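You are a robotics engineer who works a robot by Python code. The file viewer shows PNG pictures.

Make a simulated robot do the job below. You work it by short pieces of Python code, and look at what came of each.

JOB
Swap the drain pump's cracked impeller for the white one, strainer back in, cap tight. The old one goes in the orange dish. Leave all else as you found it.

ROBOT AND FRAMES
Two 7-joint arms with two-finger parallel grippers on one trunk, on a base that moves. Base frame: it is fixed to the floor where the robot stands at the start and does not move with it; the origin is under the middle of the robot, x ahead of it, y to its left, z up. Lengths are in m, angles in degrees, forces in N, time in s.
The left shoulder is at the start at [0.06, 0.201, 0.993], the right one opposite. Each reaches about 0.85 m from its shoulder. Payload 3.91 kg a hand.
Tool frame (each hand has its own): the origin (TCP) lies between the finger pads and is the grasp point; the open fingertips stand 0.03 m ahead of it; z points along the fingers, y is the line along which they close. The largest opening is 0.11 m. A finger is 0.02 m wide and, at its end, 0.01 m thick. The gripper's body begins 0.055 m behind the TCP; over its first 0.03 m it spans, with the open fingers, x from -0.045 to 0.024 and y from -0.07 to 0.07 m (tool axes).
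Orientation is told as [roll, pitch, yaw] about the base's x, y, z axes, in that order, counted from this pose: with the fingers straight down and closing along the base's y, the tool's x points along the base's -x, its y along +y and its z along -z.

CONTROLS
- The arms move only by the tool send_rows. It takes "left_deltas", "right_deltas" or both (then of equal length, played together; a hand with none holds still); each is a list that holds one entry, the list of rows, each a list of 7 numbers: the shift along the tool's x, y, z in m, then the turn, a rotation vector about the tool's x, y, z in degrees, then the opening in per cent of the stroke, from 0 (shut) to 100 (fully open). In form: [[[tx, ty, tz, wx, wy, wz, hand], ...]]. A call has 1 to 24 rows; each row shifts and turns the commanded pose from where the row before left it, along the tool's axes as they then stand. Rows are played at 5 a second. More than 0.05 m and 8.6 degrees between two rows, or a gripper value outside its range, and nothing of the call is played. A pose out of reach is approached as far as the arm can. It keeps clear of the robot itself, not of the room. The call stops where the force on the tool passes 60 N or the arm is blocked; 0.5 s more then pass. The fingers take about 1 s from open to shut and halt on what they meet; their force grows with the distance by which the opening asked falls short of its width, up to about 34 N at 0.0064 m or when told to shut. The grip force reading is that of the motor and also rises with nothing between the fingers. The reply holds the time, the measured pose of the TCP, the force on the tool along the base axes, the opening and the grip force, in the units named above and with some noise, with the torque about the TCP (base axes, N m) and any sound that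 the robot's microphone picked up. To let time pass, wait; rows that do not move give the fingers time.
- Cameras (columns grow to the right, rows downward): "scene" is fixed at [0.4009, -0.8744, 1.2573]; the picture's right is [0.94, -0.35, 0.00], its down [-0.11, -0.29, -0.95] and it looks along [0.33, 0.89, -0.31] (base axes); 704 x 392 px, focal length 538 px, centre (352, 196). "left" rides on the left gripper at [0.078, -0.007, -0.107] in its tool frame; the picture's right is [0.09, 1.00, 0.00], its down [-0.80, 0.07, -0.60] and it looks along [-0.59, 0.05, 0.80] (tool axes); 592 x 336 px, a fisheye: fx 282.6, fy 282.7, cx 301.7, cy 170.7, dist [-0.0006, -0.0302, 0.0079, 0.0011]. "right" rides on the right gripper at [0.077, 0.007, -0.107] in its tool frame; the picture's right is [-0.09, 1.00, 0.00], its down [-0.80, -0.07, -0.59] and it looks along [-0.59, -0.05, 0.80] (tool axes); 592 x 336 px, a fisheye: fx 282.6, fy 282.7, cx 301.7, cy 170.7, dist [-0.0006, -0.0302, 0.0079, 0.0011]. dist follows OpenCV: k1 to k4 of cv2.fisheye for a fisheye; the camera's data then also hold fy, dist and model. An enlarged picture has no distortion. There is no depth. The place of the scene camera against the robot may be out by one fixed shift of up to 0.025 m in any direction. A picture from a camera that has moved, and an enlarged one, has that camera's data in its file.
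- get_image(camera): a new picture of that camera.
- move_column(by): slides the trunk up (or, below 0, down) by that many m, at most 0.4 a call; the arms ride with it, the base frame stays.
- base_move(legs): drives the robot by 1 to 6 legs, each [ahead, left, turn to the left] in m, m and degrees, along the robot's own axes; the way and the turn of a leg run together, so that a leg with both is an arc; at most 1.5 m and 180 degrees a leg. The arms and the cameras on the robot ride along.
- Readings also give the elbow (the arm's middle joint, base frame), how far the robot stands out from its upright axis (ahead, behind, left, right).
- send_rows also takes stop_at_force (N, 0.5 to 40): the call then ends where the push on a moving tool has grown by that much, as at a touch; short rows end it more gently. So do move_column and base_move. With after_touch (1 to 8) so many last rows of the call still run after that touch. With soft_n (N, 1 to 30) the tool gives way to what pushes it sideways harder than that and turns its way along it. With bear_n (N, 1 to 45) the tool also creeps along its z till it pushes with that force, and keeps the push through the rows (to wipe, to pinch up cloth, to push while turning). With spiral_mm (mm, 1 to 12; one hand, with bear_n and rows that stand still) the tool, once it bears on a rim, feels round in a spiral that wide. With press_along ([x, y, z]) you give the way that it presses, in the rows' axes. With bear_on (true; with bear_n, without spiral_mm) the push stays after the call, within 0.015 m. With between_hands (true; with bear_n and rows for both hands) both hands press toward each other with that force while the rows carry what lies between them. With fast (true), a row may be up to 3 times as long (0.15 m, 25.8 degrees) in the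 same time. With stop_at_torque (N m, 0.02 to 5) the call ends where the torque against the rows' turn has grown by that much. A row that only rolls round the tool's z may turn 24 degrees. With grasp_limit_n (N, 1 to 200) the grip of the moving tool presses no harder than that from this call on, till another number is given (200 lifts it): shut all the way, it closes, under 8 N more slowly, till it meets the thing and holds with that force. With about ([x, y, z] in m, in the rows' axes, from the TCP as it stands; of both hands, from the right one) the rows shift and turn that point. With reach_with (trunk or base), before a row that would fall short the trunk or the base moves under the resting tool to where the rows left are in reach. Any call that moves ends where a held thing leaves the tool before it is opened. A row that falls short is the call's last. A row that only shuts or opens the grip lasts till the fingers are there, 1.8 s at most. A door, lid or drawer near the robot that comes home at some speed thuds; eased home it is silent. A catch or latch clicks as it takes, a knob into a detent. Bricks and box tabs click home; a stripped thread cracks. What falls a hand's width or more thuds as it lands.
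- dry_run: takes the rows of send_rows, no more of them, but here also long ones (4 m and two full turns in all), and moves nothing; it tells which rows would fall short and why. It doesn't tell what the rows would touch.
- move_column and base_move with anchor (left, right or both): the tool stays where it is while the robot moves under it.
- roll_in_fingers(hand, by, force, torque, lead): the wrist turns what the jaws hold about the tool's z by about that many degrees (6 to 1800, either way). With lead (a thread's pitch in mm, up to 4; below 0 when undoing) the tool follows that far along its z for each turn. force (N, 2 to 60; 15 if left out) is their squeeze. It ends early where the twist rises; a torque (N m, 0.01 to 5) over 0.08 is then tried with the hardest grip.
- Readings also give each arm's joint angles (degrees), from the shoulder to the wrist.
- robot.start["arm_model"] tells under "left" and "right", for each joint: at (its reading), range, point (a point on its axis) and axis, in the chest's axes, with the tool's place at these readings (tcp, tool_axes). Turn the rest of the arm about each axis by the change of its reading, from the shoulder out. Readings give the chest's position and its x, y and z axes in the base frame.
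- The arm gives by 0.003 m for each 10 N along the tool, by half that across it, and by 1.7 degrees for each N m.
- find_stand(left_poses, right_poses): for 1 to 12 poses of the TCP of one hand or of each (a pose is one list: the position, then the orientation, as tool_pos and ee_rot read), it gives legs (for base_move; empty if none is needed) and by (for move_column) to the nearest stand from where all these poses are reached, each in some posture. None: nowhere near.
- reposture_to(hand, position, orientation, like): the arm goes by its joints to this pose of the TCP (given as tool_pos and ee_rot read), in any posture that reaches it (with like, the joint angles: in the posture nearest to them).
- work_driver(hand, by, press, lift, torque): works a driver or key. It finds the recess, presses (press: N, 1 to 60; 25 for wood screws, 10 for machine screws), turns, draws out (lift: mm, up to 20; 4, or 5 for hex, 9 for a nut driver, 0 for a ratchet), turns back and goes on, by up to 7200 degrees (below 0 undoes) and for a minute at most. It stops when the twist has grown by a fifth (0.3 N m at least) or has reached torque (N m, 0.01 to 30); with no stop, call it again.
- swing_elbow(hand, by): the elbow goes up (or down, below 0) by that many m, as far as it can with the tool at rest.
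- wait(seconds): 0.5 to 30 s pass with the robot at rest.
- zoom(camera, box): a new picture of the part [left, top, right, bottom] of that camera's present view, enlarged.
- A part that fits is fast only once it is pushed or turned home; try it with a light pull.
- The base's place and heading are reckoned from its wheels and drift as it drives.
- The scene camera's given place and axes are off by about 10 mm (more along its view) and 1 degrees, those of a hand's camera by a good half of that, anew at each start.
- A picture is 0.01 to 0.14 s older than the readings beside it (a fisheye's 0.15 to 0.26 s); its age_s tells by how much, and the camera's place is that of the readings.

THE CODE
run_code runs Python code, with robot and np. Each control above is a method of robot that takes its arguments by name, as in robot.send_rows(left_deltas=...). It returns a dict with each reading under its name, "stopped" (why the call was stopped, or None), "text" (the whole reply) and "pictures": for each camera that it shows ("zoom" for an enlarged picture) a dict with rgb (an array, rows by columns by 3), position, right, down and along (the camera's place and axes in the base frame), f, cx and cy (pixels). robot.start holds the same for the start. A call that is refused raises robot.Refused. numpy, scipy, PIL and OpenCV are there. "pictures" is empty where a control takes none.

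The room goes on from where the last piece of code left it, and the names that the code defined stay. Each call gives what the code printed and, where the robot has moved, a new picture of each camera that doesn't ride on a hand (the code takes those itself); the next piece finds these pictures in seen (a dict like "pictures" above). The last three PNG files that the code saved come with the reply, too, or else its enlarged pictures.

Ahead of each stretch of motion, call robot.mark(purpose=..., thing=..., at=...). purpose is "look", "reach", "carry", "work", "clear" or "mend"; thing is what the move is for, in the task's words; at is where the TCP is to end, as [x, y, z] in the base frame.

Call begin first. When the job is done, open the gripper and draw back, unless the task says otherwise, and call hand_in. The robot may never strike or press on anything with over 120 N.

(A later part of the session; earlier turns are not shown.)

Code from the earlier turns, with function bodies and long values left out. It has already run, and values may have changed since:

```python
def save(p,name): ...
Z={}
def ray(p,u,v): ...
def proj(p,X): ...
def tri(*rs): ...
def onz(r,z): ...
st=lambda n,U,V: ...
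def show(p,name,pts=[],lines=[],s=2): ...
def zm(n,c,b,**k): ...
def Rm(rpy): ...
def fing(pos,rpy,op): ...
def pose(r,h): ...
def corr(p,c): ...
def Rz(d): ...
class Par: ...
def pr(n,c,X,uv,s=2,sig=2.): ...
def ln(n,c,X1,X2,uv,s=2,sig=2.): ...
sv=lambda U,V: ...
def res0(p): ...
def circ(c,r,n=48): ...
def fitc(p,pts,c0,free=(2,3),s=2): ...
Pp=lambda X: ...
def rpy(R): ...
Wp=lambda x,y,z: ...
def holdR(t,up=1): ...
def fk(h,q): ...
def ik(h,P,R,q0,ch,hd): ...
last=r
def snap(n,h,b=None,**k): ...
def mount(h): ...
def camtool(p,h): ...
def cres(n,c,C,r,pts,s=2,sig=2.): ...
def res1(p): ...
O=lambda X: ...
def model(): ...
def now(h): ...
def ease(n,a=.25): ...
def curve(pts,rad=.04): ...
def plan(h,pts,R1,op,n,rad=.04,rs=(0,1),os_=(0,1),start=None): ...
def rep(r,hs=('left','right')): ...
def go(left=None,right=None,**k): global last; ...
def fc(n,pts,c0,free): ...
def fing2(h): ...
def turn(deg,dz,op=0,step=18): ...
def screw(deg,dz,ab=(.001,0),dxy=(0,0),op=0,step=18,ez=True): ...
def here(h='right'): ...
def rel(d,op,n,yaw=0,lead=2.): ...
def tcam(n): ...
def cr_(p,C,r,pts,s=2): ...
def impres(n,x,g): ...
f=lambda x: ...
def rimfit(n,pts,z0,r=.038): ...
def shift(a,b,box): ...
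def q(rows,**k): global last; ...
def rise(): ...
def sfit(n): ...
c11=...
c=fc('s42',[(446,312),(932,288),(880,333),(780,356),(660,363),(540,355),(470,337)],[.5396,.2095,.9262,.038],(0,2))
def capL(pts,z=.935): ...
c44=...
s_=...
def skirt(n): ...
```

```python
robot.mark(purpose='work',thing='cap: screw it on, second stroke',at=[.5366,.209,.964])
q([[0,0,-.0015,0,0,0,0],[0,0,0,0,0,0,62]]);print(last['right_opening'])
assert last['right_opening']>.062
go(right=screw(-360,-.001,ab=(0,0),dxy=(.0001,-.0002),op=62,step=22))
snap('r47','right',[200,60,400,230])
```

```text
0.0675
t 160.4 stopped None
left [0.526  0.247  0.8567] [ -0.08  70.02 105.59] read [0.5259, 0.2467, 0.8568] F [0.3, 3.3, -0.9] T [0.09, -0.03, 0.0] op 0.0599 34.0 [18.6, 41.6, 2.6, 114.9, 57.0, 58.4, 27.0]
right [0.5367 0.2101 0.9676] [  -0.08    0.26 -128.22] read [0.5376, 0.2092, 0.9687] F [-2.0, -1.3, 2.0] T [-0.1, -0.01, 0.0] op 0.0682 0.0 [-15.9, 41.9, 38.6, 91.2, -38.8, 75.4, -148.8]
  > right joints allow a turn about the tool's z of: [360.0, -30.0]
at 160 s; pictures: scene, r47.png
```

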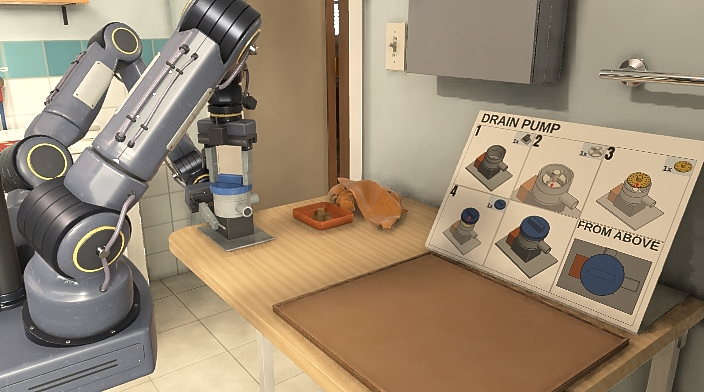

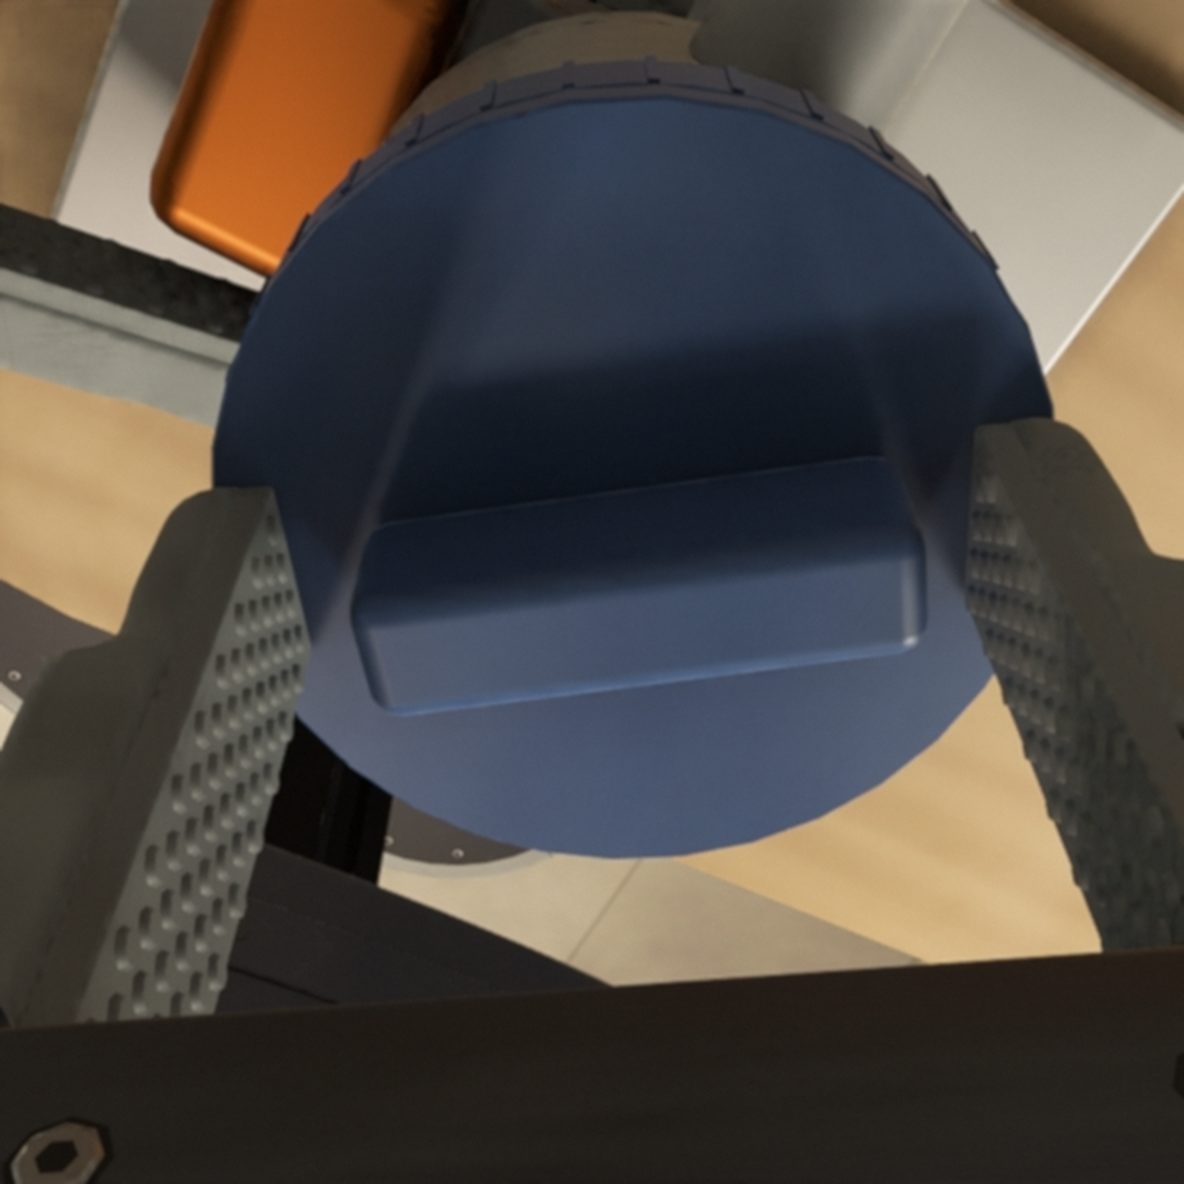

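```python
snap('l47','left',[150,0,450,120]);print(skirt('l47'),(659.1-skirt('l47'))/.087)
p=tcam('r47');a=onz(ray(p,400/2,714/2),.016);b=onz(ray(p,905/2,652/2),.016);print(a,b,np.degrees(np.arctan2(*(b-a)[[1,0]])))
rimfit('r47',[(212,470),(235,355),(310,230),(445,135),(600,99),(750,108),(890,170),(1000,280),(1050,400),(960,720),(800,822),(620,858),(450,825),(320,740)],.033,r=.0427)
```

```text
593.5 754.0229885057474
[-0.0095 -0.0236  0.016 ] [-0.007   0.0259  0.016 ] 87.10873040377943
r47 [-0.0003  0.0006  0.0306] 1.9
at 160 s; pictures: l47.png
```

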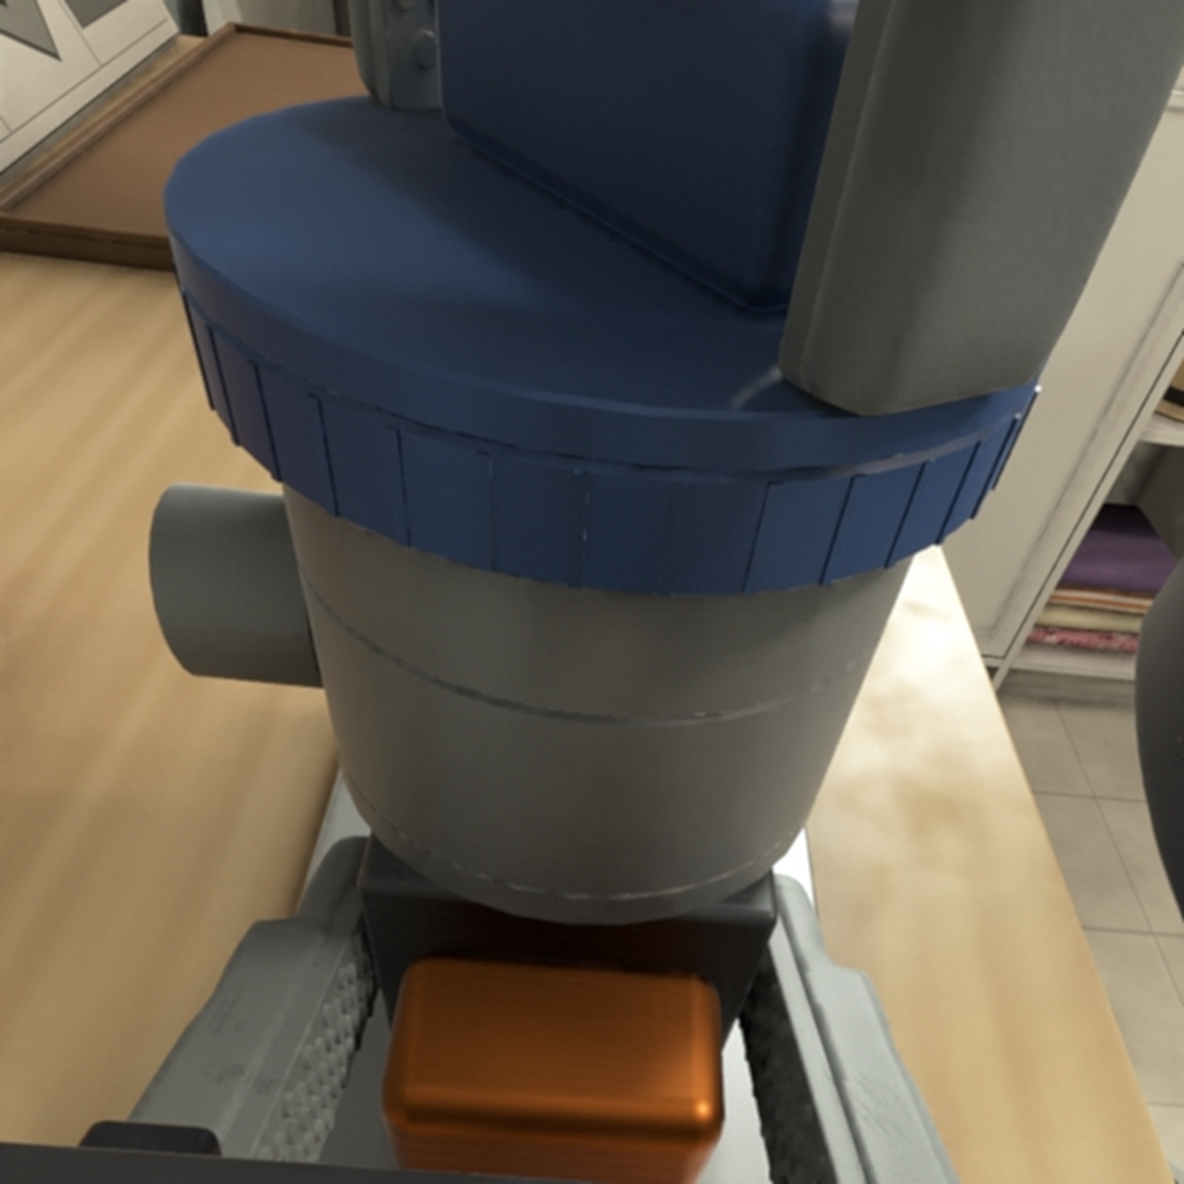

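```python
robot.mark(purpose='mend',thing='cap: grip its bar again, fingertips clear of its top',at=[.537,.2093,.971])
q([[-.0003,.0003,-.0042,0,0,0,62],[0,0,0,0,0,0,62]])
go(right=[[0,0,0,0,0,0,0]])
snap('l48','left',[150,0,450,120]);snap('r48','right',[200,60,400,230]);print(skirt('l48'))
assert .048<last['right_opening']<.06
robot.mark(purpose='work',thing='cap: screw it on',at=[.5366,.2092,.968])
go(right=screw(300,.004,ab=(0,0)),stop_at_torque=.5)
snap('l49','left',[150,0,450,120]);print(skirt('l49'))
```

```text
t 162.2 stopped None
left [0.526  0.247  0.8567] [ -0.08  70.02 105.59] read [0.5259, 0.2467, 0.8568] F [0.5, 3.2, 0.3] T [0.02, 0.03, 0.01] op 0.0599 33.5 [18.6, 41.6, 2.6, 115.0, 57.0, 58.4, 27.0]
right [0.5366 0.2089 0.9715] [  -0.04    0.1  -128.25] read [0.5368, 0.2094, 0.9713] F [0.3, -0.9, 2.2] T [0.04, 0.01, 0.02] op 0.0533 33.9 [-16.1, 41.8, 38.7, 90.7, -38.5, 76.2, -149.0]
  > right joints allow a turn about the tool's z of: [360.0, -30.0]
596.0
t 167.1 stopped None
left [0.526  0.247  0.8567] [ -0.08  70.02 105.59] read [0.5259, 0.2467, 0.8568] F [1.0, 2.9, 0.5] T [0.02, -0.04, 0.0] op 0.0599 34.1 [18.5, 41.7, 2.6, 114.9, 57.0, 58.4, 27.1]
right [0.5366 0.2095 0.9689] [ -0.12   0.09 -68.58] read [0.5375, 0.2094, 0.9686] F [-2.3, -0.4, 4.3] T [-0.22, 0.08, 0.04] op 0.0533 33.6 [-60.8, 39.1, -28.0, 90.9, 1.4, 65.7, 119.9]
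  > right joints allow a turn about the tool's z of: [100.0, -330.0]
621.3
at 167 s; pictures: scene, l48.png, r48.png, l49.png
```

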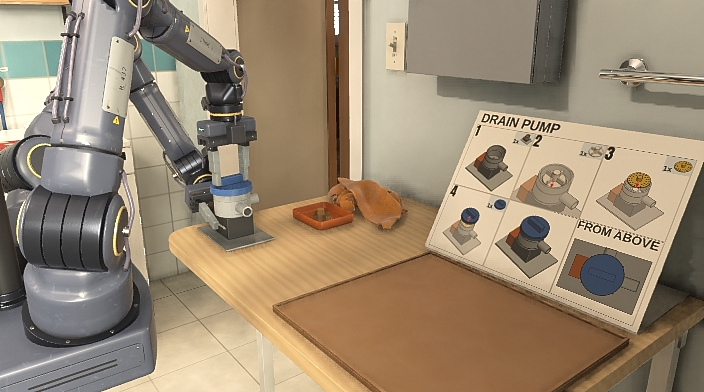

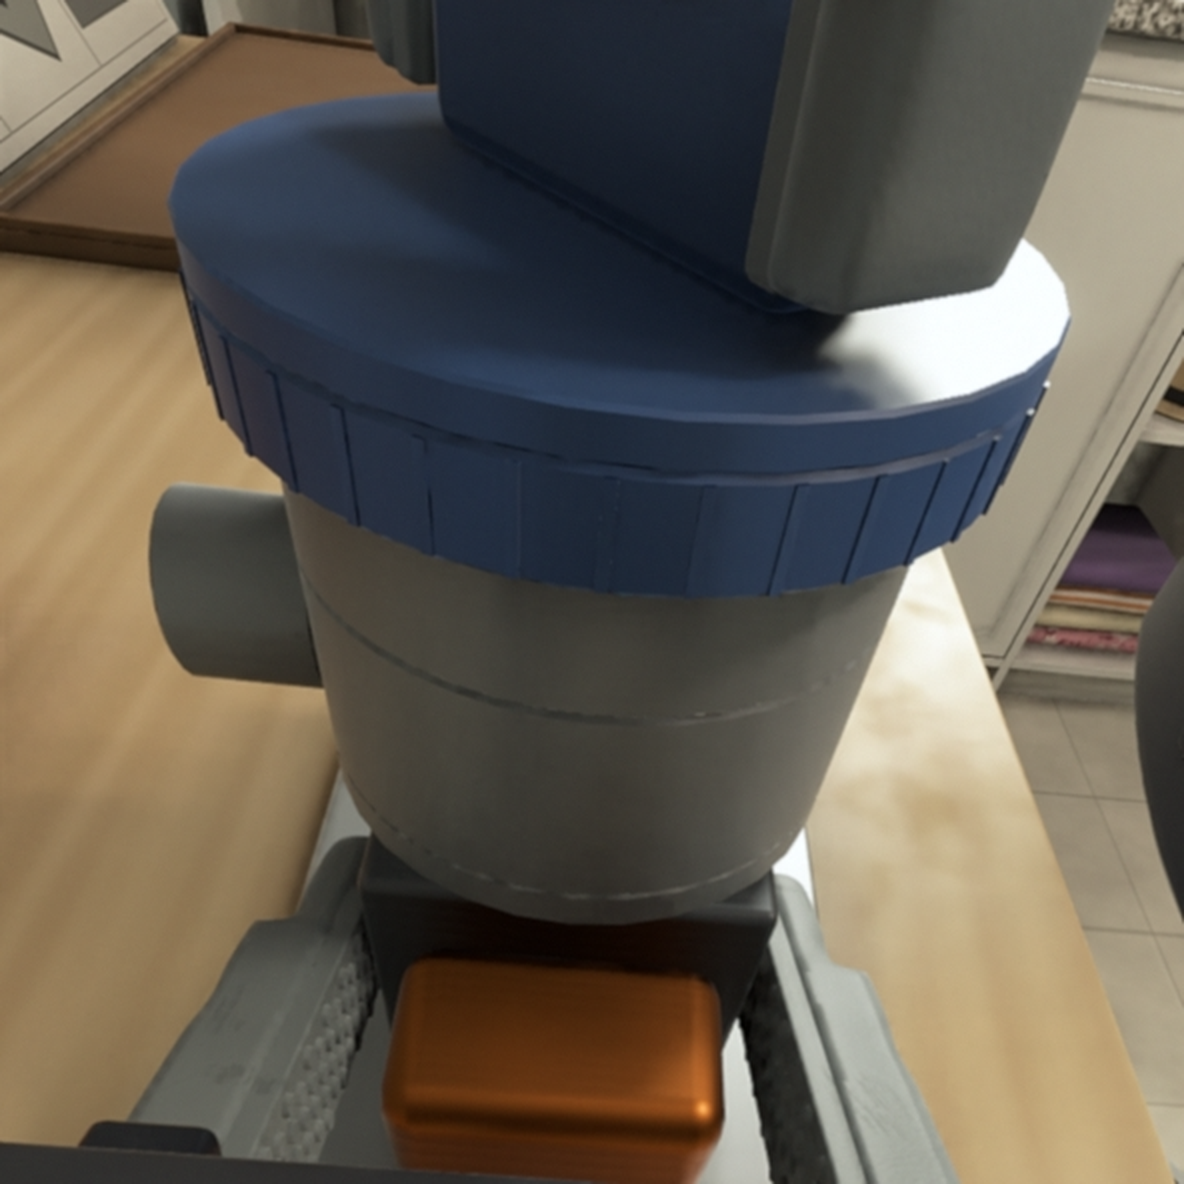

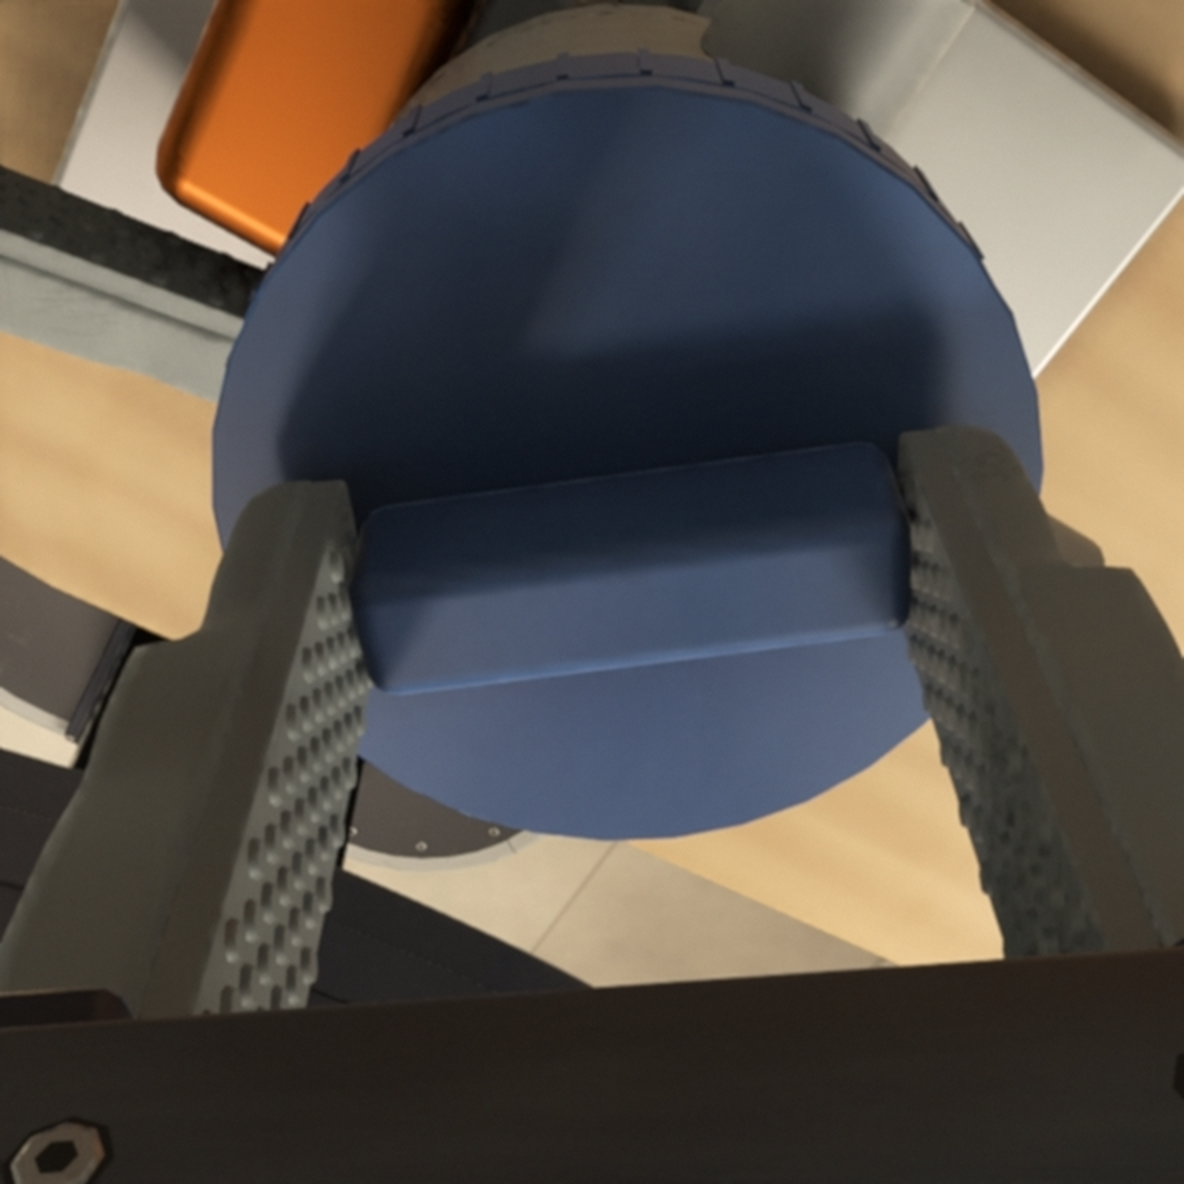

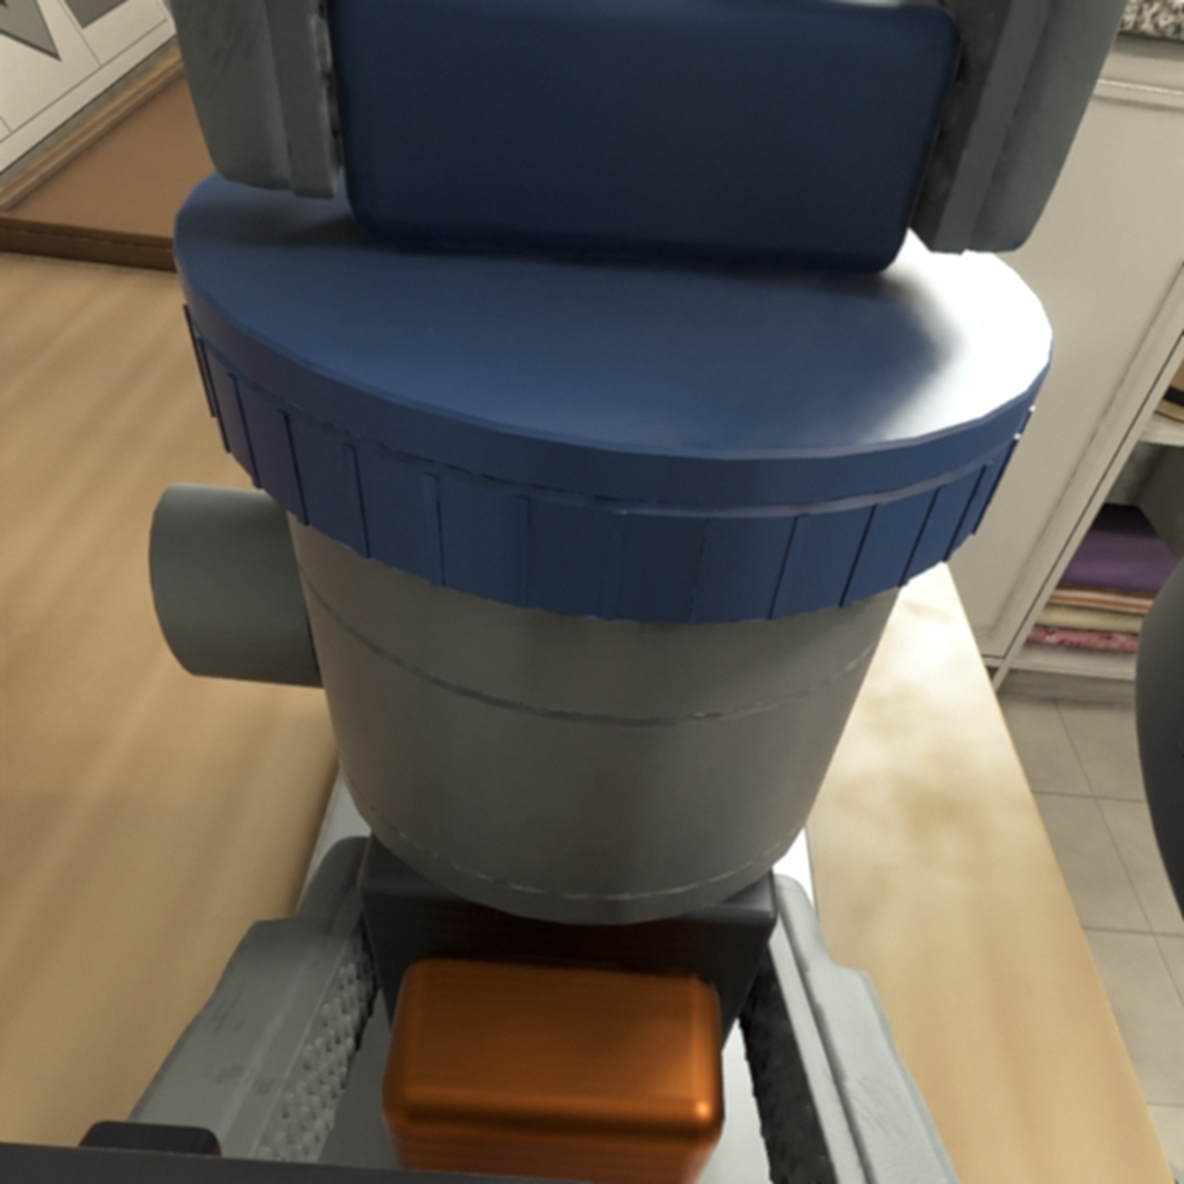

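```python
robot.mark(purpose='work',thing='cap: screw it on, second stroke',at=[.5366,.209,.966])
q([[0,0,-.003,0,0,0,0],[0,0,0,0,0,0,64]]);print(last['right_opening'],last['right_tool_pos'],last['right_contact_force'])
assert last['right_opening']>.064
go(right=screw(-273,-.0007,ab=(0,0),dxy=(-.0002,0),op=64,step=22))
snap('l50','left',[150,0,450,120]);print(skirt('l50'));snap('r50','right',[200,60,400,230])
```

```text
0.0699 [0.5359, 0.2087, 0.9717] [0.2, -0.1, -0.1]
t 171.7 stopped None
left [0.526  0.247  0.8567] [ -0.08  70.02 105.59] read [0.5259, 0.2467, 0.8568] F [1.1, 2.7, 0.5] T [-0.04, -0.03, -0.01] op 0.0599 34.0 [18.6, 41.6, 2.6, 115.0, 57.0, 58.4, 27.0]
right [0.5374 0.2073 0.9706] [  -0.15    0.27 -155.05] read [0.5366, 0.2089, 0.9712] F [0.2, -0.5, -0.7] T [-0.01, 0.0, -0.03] op 0.0699 0.0 [-18.7, 40.3, 34.3, 91.0, -35.9, 74.4, -124.1]
  > right joints allow a turn about the tool's z of: [360.0, -60.0]
621.7
at 172 s; pictures: scene, l50.png, r50.png
```

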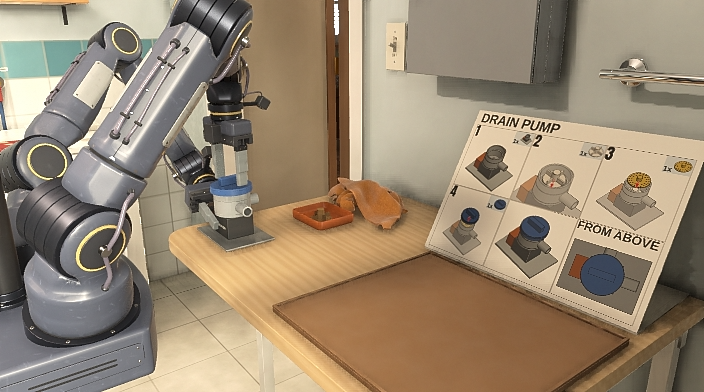

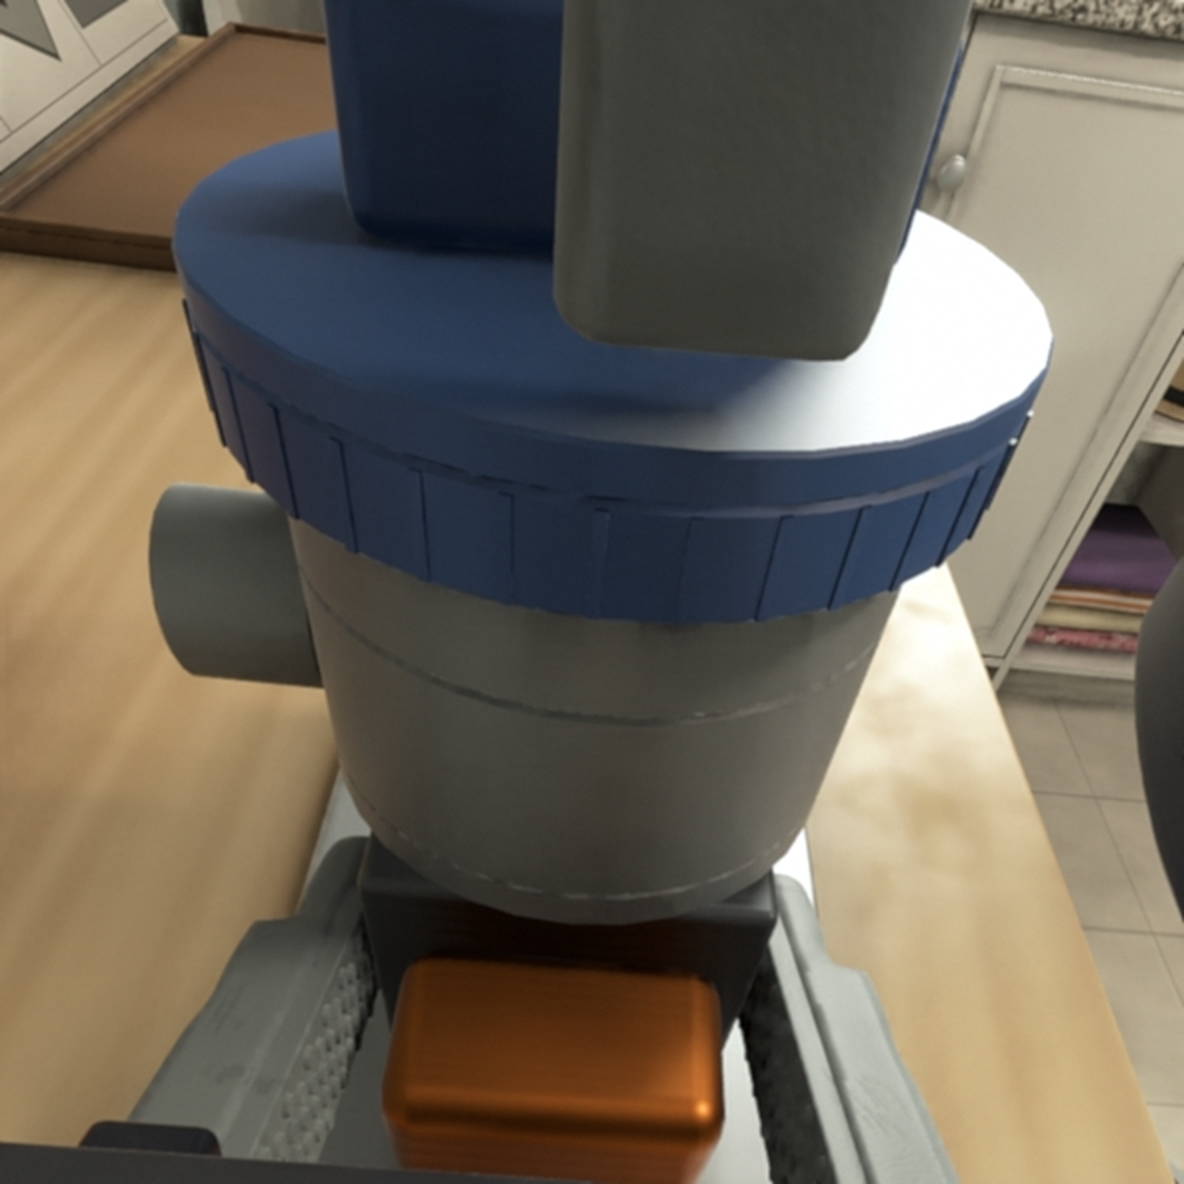

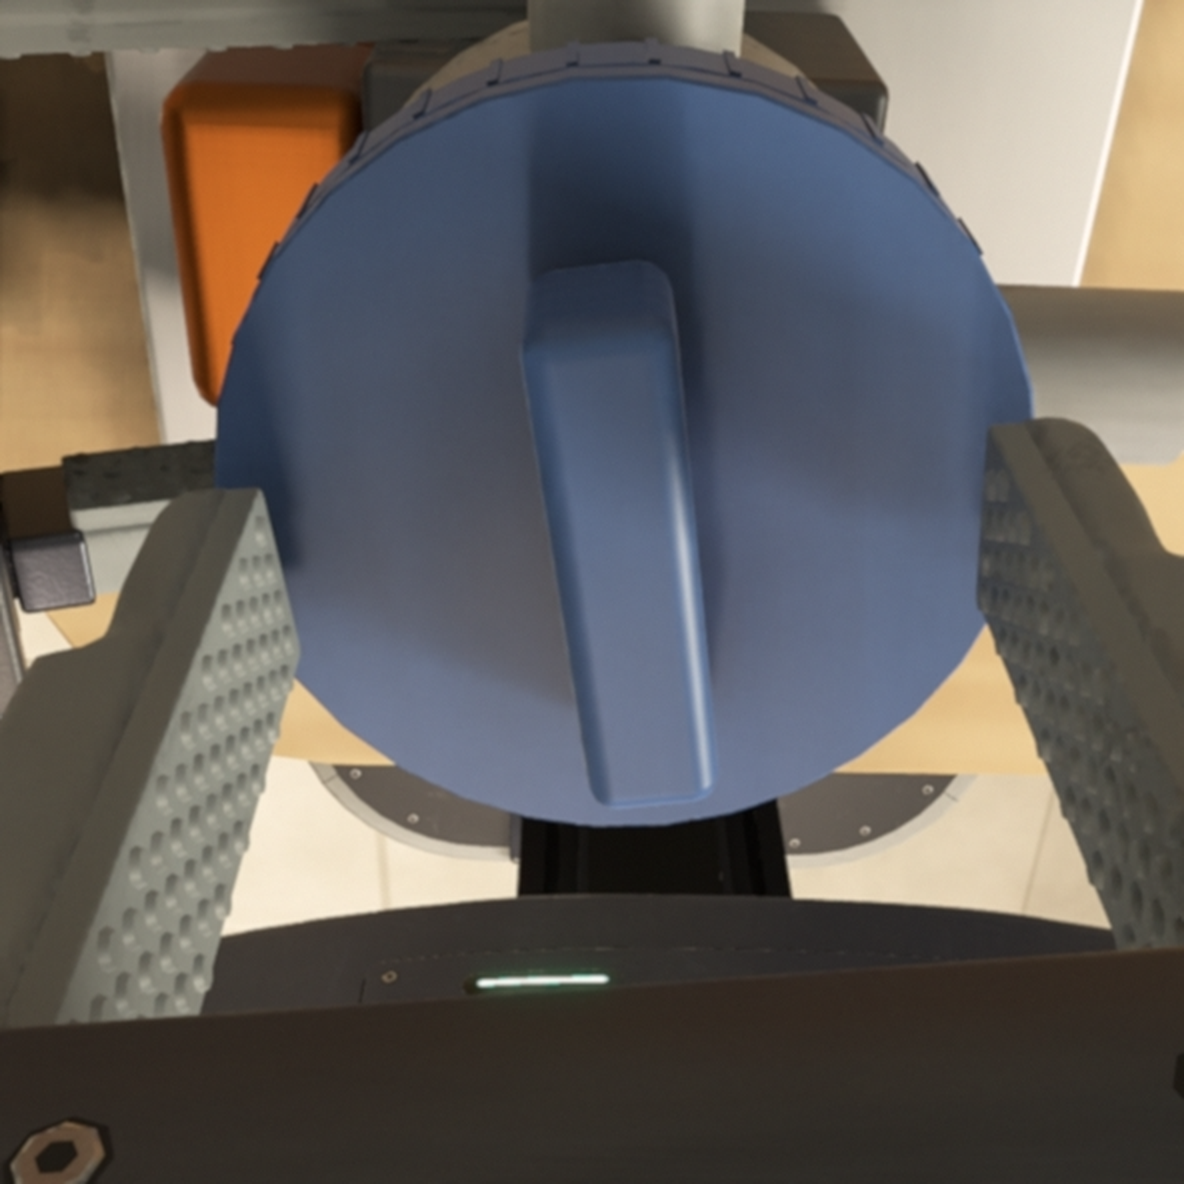

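```python
q([[0,0,.0022,0,0,-1.5,40],[0,0,0,0,0,0,0]]);print(last['right_opening'],last['right_contact_force'])
assert last['right_opening']<.015
go(right=screw(270,.0026,ab=(0,0)),stop_at_torque=.5)
snap('l51','left',[150,0,450,120]);print(skirt('l51'))
assert not last['stopped']
robot.mark(purpose='work',thing='cap: screw it tight, last stroke',at=[.5366,.209,.964])
q([[0,0,-.002,0,0,0,0],[0,0,0,0,0,0,64]]);print(last['right_opening'],last['right_tool_pos'],last['right_contact_force'])
assert last['right_opening']>.064
go(right=screw(-180,-.0007,ab=(0,0),op=64,step=22))
snap('l52','left',[150,0,450,120]);print(skirt('l52'));snap('r52','right',[200,60,400,230])
```

```text
0.0129 [-1.1, 2.4, 0.0]
t 177.1 stopped None
left [0.526  0.247  0.8567] [ -0.08  70.01 105.59] read [0.5259, 0.2467, 0.8568] F [1.1, 1.6, -0.9] T [0.04, -0.03, 0.0] op 0.0599 33.7 [18.5, 41.7, 2.6, 114.9, 57.0, 58.3, 27.1]
right [0.5369 0.2103 0.967 ] [  0.15   0.02 -63.96] read [0.5363, 0.2099, 0.9671] F [0.6, 2.3, 4.1] T [0.01, 0.0, -0.01] op 0.0129 34.5 [-59.4, 38.8, -25.8, 91.2, -0.1, 65.2, 116.6]
  > right joints allow a turn about the tool's z of: [100.0, -330.0]
644.7
0.0697 [0.5368, 0.2082, 0.9689] [-0.4, -0.2, -0.2]
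t 180.8 stopped None
left [0.526  0.247  0.8567] [ -0.08  70.01 105.59] read [0.5259, 0.2467, 0.8569] F [0.7, 3.0, -0.2] T [0.06, -0.01, -0.04] op 0.0599 34.4 [18.6, 41.6, 2.6, 115.0, 57.0, 58.4, 27.0]
right [0.5369 0.2088 0.9679] [ -0.06  -0.24 116.59] read [0.5374, 0.2094, 0.9688] F [0.2, 0.5, 0.2] T [-0.02, 0.03, -0.02] op 0.0697 0.0 [-30.5, 37.1, 16.2, 90.9, -25.4, 69.7, -43.8]
  > right joints allow a turn about the tool's z of: [280.0, -150.0]
644.8
at 181 s; pictures: scene, l51.png, l52.png, r52.png
```

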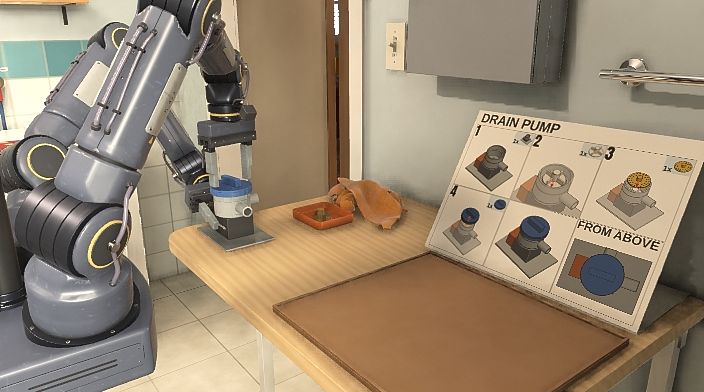

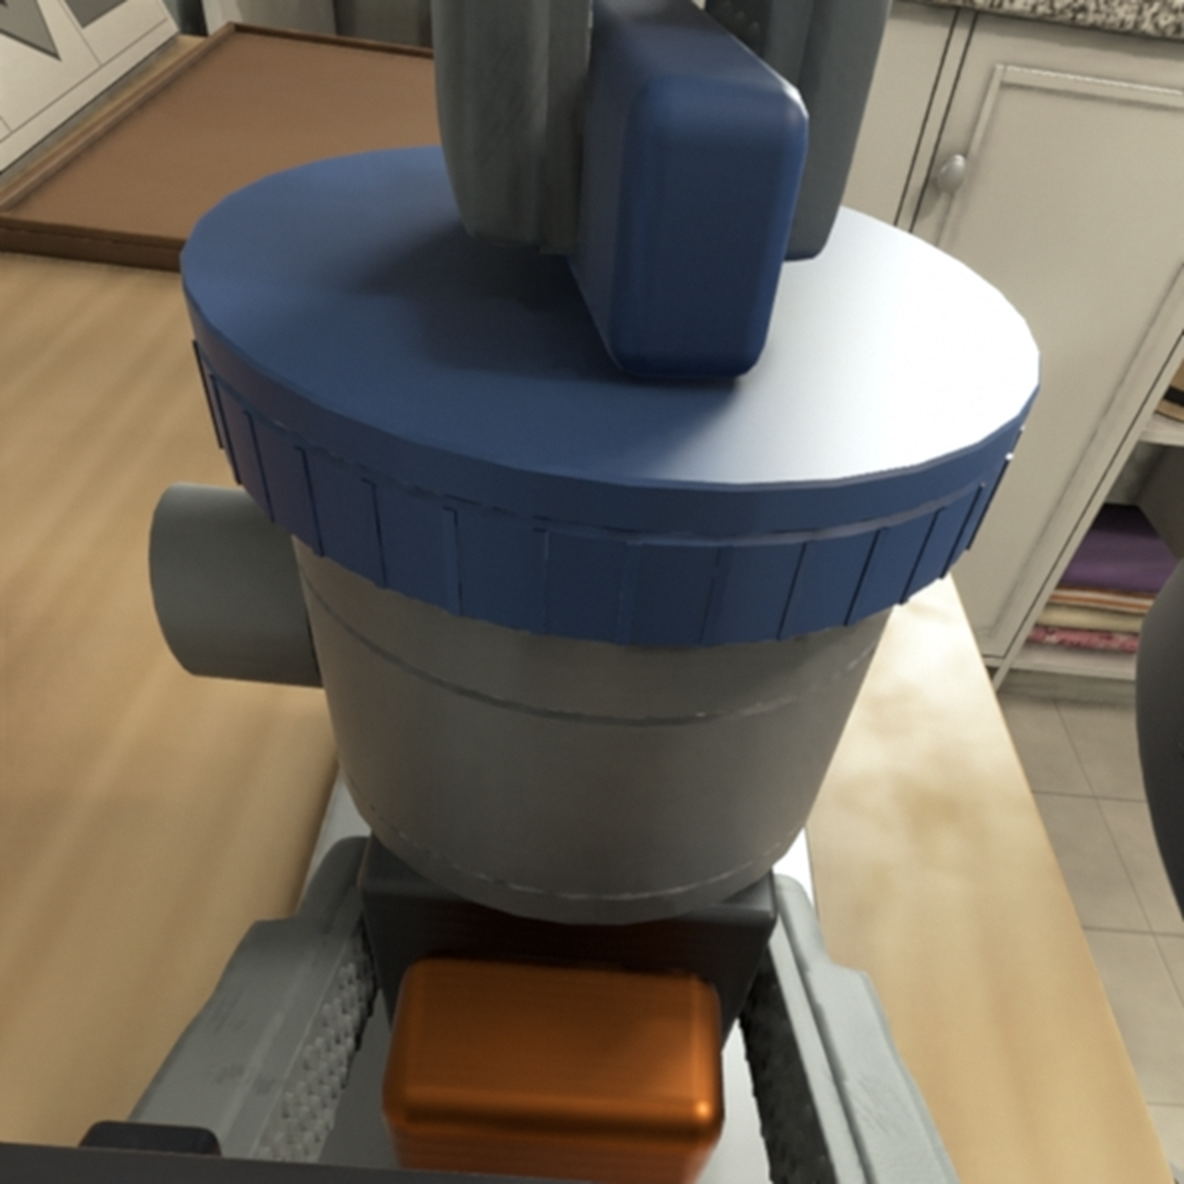

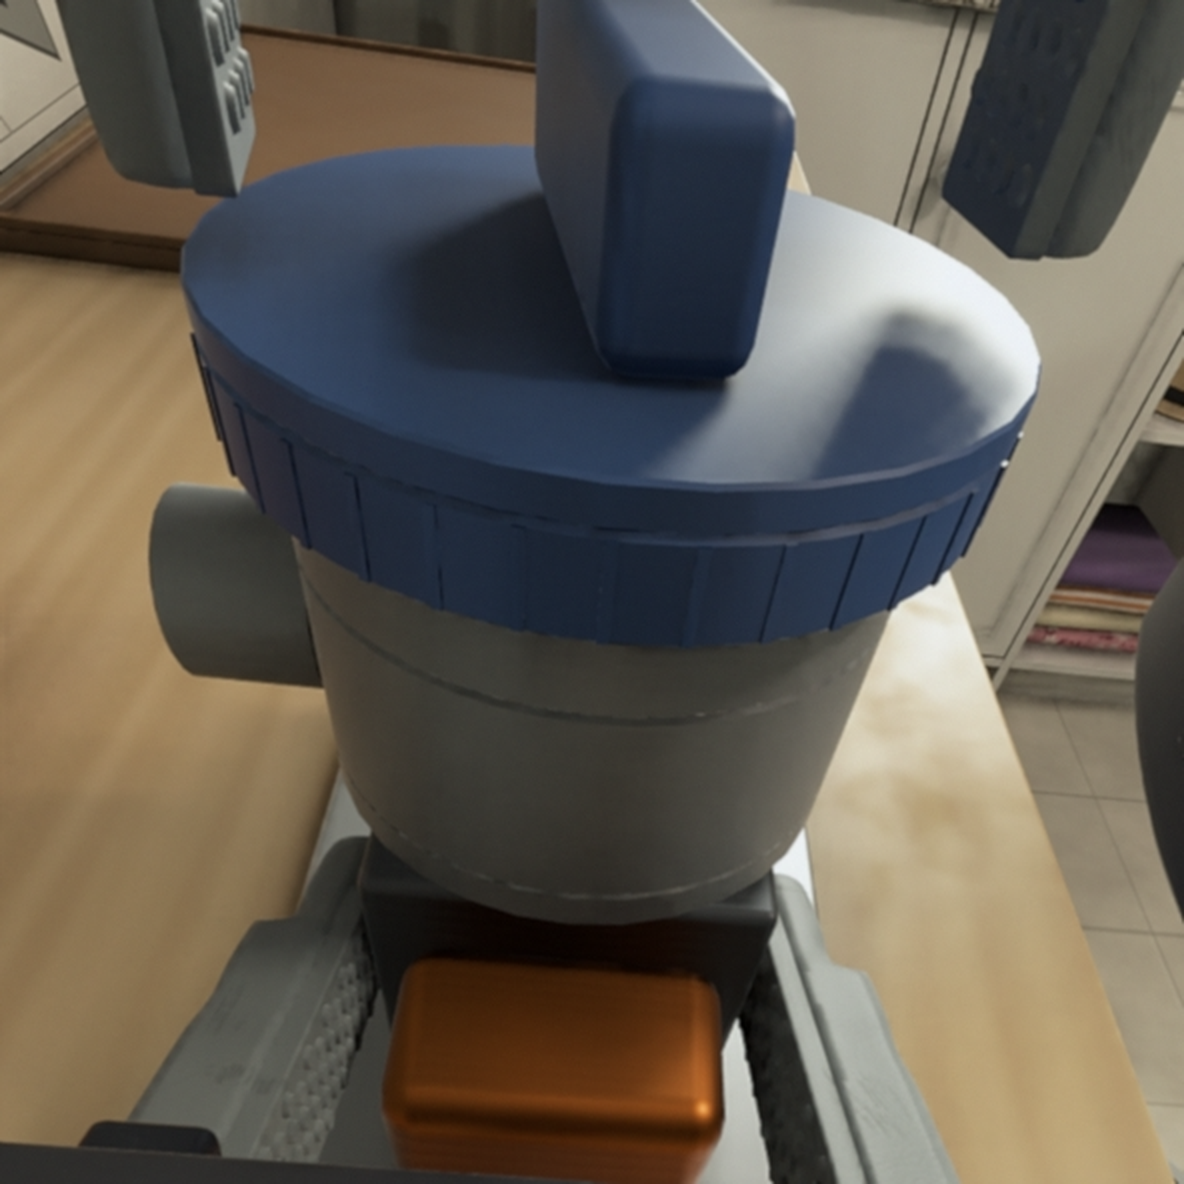

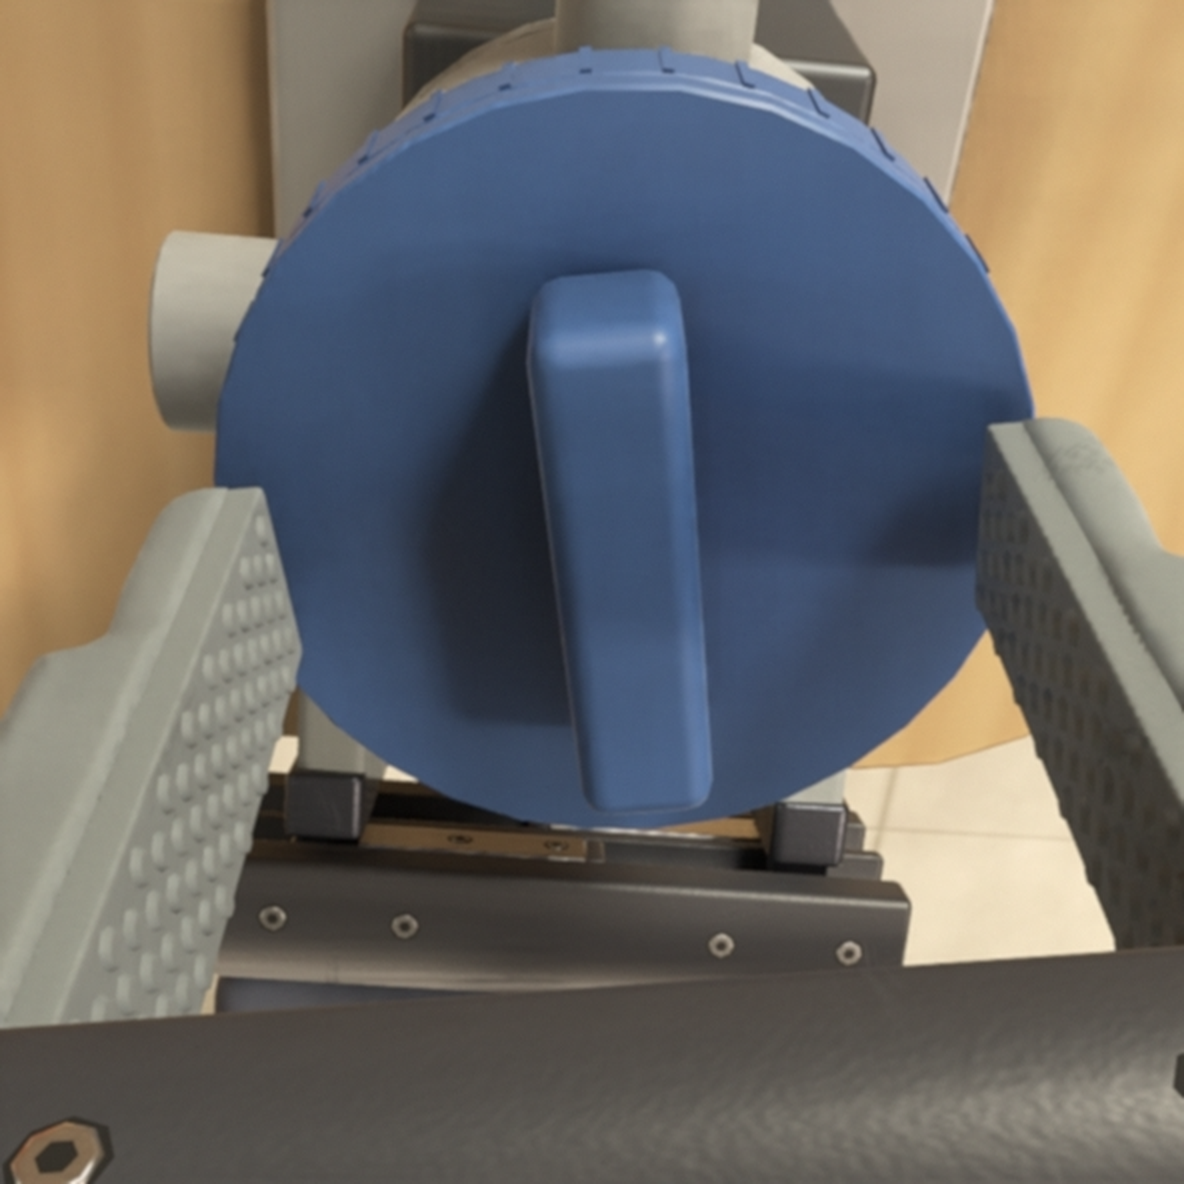

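```python
q([[-.0006,0,.0027,0,0,0,40],[0,0,0,0,0,0,0]]);print(last['right_opening'],last['right_contact_force'])
assert last['right_opening']<.015
rows=[[0,0,a/360*.003,0,0,a,0] for a in[8,16,18,18,18,16,12,8,6]+[4.5]*15]
go(right=rows,stop_at_torque=.35)
snap('l53','left',[150,0,450,120]);print(skirt('l53'));snap('r53','right',[200,60,400,230])
```

```text
0.0129 [-0.5, -0.8, 0.1]
t 187.2 stopped stopped in row 21 (right hand): the torque grew by the amount asked; the commanded pose is now the measured one
left [0.5259 0.2465 0.8574] [  0.19  70.04 105.37] read [0.5257, 0.2465, 0.8569] F [0.8, 1.2, 0.4] T [0.04, -0.03, -0.29] op 0.0599 34.8 [18.4, 41.7, 2.5, 114.6, 56.5, 58.7, 27.4]
right [0.5366 0.2083 0.9648] [ -0.02  -0.25 -51.92] read [0.5356, 0.2085, 0.9643] F [-1.6, -0.9, -0.6] T [0.03, 0.01, -0.03] op 0.0129 34.7 [-58.2, 38.6, -24.0, 91.5, -1.5, 64.8, 105.8]
  > right joints allow a turn about the tool's z of: [110.0, -320.0]
  > stopped in row 21 (right hand): the torque grew by the amount asked; the commanded pose is now the measured one
659.1
at 187 s; pictures: scene, l53.png, r53.png
```

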